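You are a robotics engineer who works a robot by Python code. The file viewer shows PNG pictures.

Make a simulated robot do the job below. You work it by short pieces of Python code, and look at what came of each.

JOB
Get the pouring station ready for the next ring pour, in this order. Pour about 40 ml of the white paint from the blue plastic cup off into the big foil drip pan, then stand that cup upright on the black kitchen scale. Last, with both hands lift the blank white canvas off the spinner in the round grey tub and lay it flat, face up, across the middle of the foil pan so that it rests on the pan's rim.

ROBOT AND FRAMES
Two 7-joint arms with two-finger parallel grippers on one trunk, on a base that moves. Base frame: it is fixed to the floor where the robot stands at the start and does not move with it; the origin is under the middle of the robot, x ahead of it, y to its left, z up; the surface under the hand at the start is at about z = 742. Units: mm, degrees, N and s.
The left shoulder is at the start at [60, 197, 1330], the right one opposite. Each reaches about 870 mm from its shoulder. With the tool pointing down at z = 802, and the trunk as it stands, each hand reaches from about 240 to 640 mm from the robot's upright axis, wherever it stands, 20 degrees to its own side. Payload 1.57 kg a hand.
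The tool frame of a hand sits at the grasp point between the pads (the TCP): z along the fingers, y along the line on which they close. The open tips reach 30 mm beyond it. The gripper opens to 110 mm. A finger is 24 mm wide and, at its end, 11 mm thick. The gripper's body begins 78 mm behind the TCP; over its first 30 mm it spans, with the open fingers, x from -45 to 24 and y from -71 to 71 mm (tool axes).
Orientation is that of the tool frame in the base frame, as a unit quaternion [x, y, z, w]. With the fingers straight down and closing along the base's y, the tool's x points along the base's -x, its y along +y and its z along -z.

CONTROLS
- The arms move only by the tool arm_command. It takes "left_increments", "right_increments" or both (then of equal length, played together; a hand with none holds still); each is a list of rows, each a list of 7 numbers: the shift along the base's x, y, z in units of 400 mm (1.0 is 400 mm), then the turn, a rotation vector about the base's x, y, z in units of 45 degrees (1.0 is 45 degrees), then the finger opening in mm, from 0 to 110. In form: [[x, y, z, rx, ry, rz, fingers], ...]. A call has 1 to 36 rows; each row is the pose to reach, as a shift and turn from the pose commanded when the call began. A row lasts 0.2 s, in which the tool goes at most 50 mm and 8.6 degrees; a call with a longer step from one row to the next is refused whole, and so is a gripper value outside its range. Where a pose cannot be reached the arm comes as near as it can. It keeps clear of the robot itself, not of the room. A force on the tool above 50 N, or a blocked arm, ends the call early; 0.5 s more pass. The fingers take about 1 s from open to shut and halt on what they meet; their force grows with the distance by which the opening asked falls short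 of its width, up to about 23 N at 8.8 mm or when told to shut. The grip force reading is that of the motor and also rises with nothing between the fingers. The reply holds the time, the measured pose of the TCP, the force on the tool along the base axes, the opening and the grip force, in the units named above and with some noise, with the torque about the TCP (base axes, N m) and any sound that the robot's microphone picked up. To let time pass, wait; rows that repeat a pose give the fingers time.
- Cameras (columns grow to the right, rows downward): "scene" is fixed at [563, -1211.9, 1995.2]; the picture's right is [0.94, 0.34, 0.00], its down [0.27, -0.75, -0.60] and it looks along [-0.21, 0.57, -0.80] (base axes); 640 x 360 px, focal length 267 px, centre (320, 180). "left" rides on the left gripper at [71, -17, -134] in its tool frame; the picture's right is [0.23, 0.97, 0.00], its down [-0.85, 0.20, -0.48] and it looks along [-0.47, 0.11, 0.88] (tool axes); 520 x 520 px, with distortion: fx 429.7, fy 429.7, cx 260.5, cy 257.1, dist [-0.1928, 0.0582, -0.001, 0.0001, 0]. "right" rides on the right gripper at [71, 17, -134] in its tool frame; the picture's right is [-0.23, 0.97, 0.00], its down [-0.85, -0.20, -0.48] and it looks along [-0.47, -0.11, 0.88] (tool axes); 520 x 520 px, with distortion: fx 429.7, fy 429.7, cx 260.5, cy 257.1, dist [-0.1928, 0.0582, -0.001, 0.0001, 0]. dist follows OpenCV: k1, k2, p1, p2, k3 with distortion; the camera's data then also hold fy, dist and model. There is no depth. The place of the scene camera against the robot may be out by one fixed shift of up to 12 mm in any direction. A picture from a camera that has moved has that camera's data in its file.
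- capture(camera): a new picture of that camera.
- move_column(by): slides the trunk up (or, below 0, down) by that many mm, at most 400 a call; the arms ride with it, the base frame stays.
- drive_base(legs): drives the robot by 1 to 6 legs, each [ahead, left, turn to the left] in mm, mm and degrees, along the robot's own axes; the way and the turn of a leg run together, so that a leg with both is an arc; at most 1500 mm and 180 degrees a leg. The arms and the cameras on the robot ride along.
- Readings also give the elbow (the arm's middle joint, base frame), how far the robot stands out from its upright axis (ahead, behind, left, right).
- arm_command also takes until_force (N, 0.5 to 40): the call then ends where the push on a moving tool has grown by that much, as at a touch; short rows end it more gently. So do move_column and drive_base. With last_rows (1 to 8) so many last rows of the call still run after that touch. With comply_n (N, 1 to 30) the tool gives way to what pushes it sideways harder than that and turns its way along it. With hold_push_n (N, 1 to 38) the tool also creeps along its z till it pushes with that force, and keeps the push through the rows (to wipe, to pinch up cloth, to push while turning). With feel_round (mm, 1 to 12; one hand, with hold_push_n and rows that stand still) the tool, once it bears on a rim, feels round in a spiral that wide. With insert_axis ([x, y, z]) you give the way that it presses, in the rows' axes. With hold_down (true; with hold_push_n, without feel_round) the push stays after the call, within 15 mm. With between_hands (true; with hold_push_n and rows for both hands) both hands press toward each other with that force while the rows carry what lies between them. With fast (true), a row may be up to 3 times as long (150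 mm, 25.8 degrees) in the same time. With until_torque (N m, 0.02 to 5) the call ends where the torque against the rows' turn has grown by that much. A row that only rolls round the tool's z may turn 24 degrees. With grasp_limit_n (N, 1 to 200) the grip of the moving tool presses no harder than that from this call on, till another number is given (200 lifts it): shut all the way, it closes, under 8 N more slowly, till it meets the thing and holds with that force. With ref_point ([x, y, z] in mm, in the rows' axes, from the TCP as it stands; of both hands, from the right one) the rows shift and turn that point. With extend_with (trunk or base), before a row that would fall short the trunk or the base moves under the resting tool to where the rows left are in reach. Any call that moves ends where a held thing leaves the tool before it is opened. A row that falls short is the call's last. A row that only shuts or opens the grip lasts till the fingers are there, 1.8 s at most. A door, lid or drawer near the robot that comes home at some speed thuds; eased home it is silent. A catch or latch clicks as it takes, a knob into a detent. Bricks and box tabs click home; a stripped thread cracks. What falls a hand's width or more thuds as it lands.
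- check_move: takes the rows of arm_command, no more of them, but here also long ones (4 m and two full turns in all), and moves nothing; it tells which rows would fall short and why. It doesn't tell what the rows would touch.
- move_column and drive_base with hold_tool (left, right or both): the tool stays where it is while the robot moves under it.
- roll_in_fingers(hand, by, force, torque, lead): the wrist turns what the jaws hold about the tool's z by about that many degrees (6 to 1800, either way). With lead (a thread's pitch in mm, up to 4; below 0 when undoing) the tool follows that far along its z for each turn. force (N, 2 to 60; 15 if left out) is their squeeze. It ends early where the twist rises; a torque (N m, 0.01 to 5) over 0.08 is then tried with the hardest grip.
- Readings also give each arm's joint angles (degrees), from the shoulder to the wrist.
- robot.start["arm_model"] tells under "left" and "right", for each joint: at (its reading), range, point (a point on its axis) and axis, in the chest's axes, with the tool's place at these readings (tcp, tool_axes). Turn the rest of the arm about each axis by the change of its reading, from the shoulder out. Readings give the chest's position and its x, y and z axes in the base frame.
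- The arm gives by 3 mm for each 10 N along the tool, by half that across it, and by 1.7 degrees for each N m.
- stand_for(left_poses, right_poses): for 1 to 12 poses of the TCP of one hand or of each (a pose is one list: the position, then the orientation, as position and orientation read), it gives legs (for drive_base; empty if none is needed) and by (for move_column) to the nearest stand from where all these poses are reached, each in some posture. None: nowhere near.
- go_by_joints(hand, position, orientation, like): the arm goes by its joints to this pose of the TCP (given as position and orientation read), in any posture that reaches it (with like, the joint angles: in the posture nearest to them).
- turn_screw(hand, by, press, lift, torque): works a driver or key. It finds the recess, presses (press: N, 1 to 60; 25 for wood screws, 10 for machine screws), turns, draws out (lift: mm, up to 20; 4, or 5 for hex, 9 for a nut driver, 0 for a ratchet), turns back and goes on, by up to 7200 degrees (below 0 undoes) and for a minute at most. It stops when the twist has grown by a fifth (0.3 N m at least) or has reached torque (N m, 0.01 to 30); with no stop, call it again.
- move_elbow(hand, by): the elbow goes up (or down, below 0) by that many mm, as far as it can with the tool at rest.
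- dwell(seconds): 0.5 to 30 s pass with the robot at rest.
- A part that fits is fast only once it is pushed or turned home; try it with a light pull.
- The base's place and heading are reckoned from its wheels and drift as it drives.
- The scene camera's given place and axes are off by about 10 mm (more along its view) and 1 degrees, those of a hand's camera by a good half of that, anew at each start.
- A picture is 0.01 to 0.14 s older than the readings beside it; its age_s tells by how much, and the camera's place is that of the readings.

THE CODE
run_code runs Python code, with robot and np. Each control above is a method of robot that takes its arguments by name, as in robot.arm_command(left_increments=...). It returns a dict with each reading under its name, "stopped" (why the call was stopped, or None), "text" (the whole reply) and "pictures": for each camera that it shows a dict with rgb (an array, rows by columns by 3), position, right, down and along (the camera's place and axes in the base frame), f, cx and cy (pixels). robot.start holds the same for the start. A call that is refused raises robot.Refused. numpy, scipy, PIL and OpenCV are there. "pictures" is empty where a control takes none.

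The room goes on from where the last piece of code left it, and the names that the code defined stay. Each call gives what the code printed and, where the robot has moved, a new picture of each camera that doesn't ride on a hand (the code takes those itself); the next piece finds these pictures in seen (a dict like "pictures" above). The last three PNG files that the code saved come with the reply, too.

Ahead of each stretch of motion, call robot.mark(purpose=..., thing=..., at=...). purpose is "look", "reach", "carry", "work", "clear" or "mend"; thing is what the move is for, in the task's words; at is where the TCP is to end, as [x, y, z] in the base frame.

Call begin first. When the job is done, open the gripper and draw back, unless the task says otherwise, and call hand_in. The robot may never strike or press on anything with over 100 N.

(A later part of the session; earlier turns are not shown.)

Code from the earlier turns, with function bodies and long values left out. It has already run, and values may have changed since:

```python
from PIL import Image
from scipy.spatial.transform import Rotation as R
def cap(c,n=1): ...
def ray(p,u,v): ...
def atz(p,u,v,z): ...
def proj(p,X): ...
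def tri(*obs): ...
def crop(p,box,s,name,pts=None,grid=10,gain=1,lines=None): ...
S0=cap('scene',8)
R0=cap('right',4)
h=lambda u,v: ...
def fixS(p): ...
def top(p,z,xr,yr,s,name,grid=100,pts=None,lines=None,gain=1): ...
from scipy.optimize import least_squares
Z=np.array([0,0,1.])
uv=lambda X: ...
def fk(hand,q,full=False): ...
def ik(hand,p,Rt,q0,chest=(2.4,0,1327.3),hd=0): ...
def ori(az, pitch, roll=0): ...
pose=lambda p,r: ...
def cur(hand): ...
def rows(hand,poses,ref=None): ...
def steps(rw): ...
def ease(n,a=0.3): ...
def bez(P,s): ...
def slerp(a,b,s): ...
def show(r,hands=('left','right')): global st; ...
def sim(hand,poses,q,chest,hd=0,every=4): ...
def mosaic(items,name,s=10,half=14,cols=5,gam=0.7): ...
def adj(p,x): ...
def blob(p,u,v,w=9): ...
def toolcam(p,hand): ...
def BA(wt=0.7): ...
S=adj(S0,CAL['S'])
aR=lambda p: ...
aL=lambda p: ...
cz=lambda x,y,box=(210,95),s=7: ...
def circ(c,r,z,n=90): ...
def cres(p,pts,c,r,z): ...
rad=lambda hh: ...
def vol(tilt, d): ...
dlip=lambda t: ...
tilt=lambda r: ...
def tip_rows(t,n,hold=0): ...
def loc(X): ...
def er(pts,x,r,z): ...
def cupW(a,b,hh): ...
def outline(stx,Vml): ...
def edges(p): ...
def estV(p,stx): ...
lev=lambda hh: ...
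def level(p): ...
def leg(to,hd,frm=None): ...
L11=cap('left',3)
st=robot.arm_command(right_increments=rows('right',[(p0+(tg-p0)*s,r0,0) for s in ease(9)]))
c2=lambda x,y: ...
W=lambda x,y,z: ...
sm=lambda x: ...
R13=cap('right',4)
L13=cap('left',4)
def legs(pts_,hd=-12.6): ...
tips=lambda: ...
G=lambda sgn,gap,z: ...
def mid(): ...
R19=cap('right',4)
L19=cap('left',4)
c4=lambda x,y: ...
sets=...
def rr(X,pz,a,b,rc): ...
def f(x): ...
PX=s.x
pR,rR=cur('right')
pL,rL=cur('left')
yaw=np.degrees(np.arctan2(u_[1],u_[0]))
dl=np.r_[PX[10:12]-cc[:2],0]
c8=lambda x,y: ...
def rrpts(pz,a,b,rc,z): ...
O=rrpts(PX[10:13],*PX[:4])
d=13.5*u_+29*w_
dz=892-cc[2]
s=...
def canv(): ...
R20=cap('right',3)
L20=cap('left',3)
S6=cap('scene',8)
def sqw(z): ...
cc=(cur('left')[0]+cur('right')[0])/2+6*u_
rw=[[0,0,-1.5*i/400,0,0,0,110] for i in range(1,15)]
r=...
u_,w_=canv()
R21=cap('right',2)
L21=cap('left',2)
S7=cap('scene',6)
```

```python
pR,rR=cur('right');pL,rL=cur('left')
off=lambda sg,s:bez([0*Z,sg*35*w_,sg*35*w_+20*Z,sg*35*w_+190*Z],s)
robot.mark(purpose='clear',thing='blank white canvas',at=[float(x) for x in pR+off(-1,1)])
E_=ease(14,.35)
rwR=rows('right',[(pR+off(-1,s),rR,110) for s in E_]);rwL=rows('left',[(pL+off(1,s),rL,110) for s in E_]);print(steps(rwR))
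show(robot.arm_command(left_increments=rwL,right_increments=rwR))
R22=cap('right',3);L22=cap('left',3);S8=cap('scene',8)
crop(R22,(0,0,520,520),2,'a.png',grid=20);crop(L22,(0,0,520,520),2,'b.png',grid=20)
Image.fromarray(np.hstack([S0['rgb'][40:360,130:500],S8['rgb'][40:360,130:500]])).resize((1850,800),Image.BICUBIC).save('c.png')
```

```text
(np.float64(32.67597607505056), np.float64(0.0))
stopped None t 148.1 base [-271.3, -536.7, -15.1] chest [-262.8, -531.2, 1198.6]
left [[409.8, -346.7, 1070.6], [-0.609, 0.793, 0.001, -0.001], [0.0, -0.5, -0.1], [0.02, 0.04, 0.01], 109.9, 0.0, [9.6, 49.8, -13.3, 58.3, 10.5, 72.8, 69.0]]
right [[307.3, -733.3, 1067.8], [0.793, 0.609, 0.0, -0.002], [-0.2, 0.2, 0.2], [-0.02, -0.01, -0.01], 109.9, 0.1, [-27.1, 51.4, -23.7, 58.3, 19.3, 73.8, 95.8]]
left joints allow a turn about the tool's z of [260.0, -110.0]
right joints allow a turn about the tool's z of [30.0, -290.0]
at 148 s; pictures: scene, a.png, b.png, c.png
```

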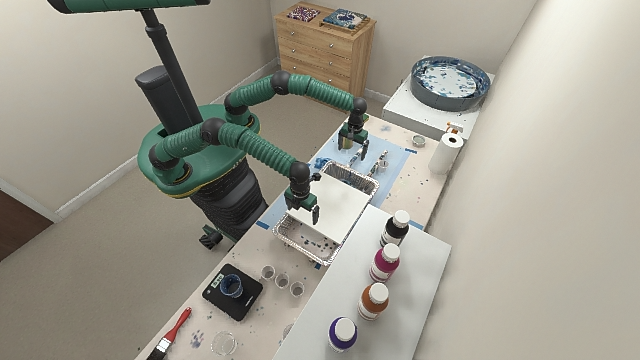

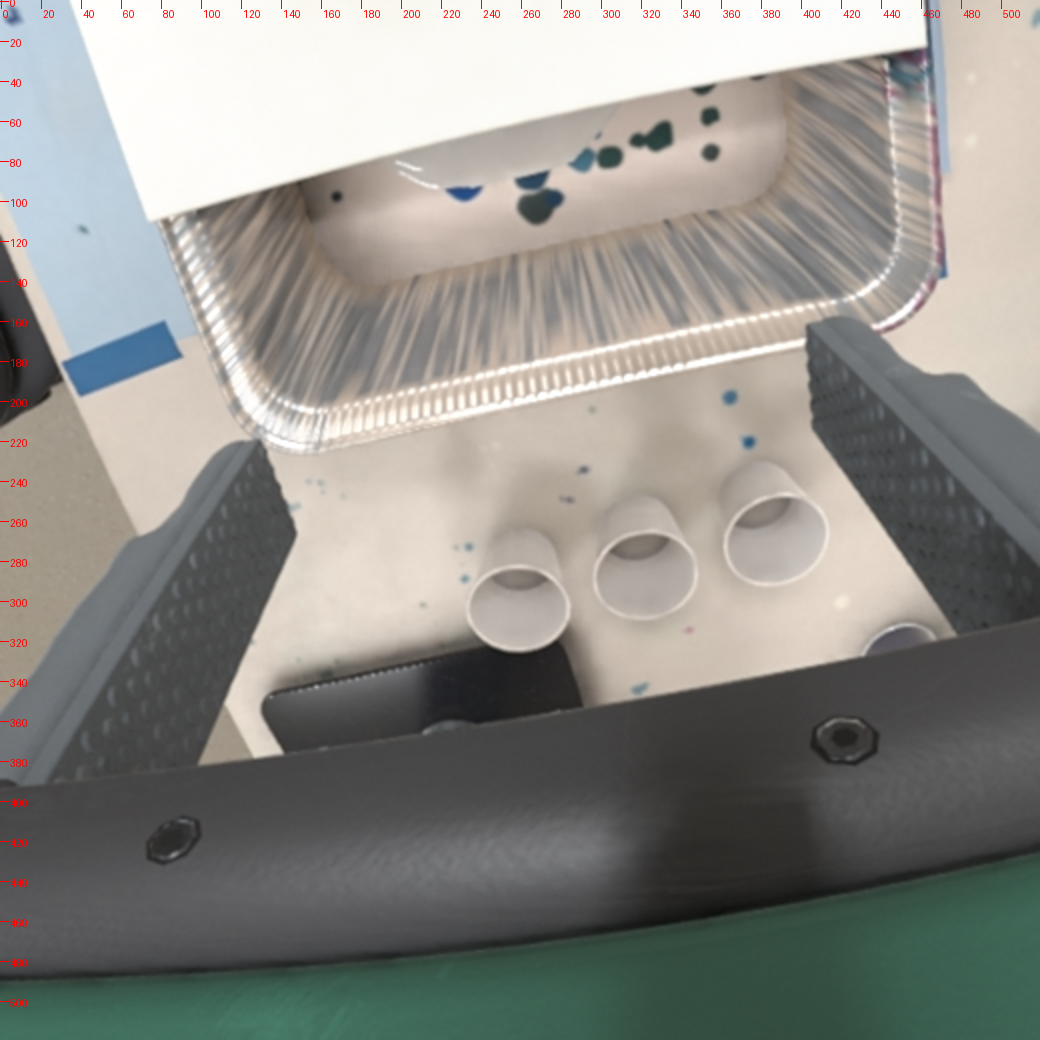

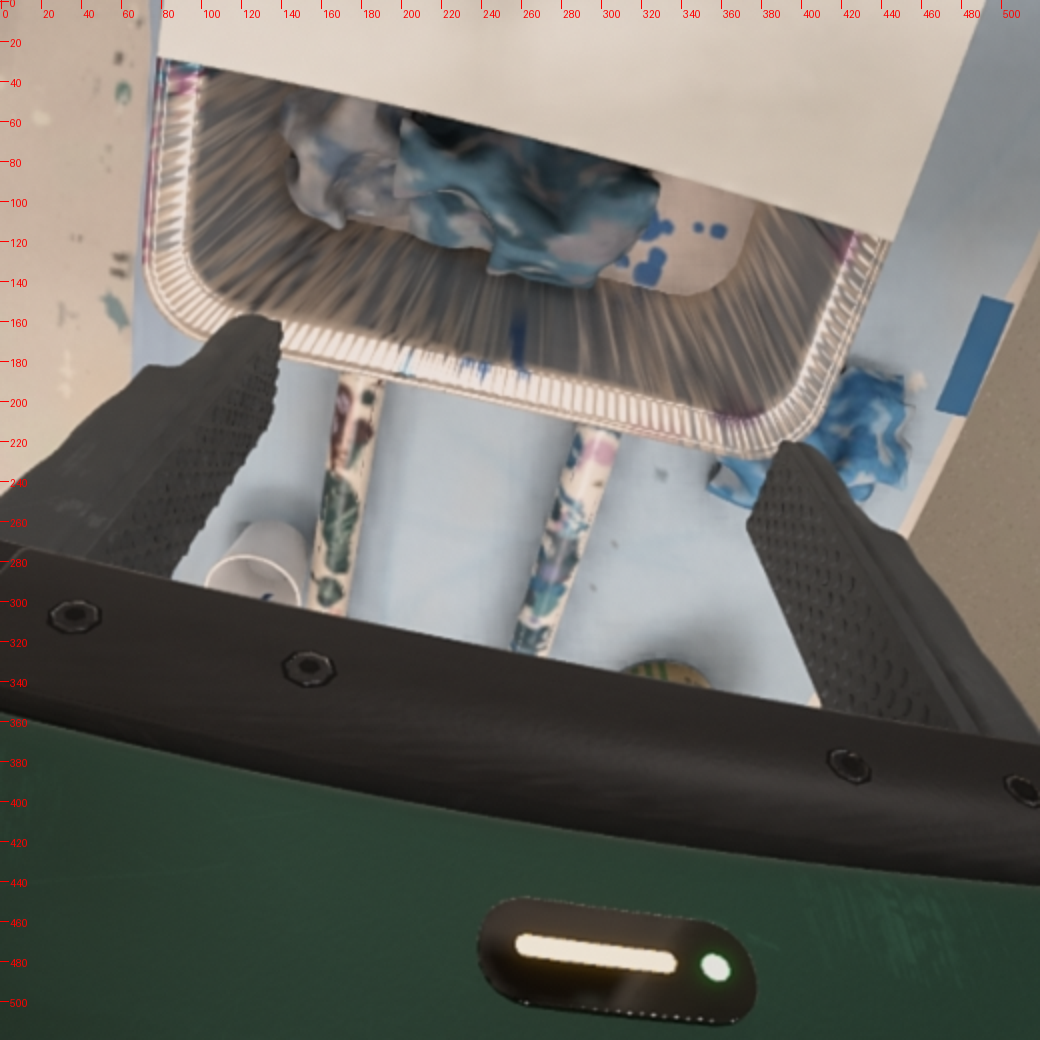

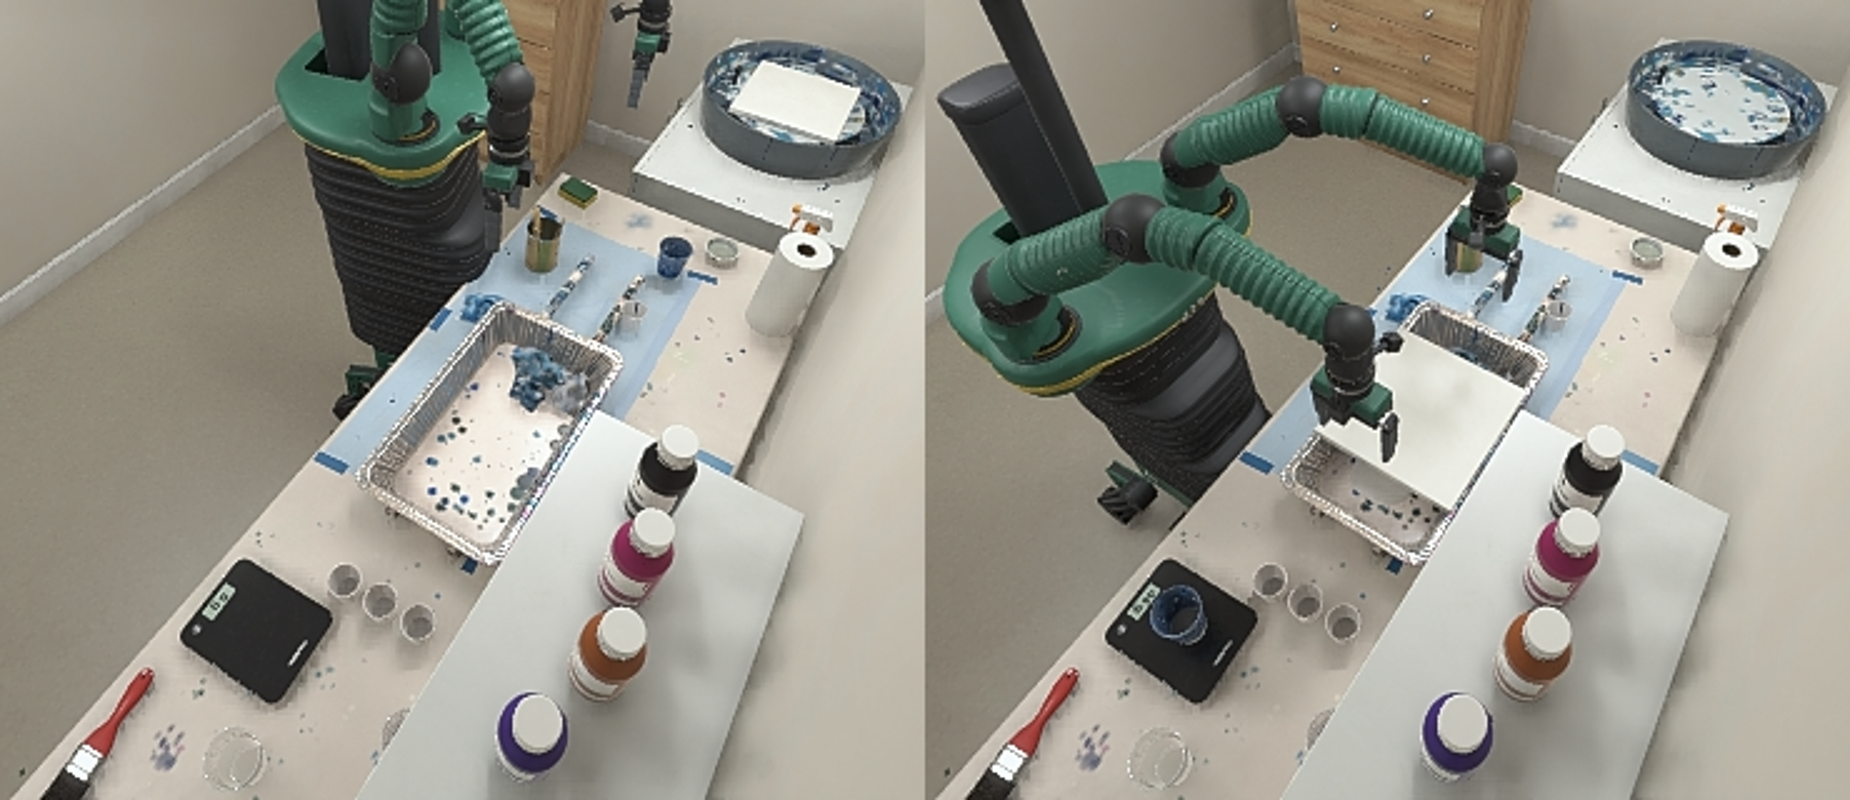

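Request:
hand_in()

```text
Handed in.
```

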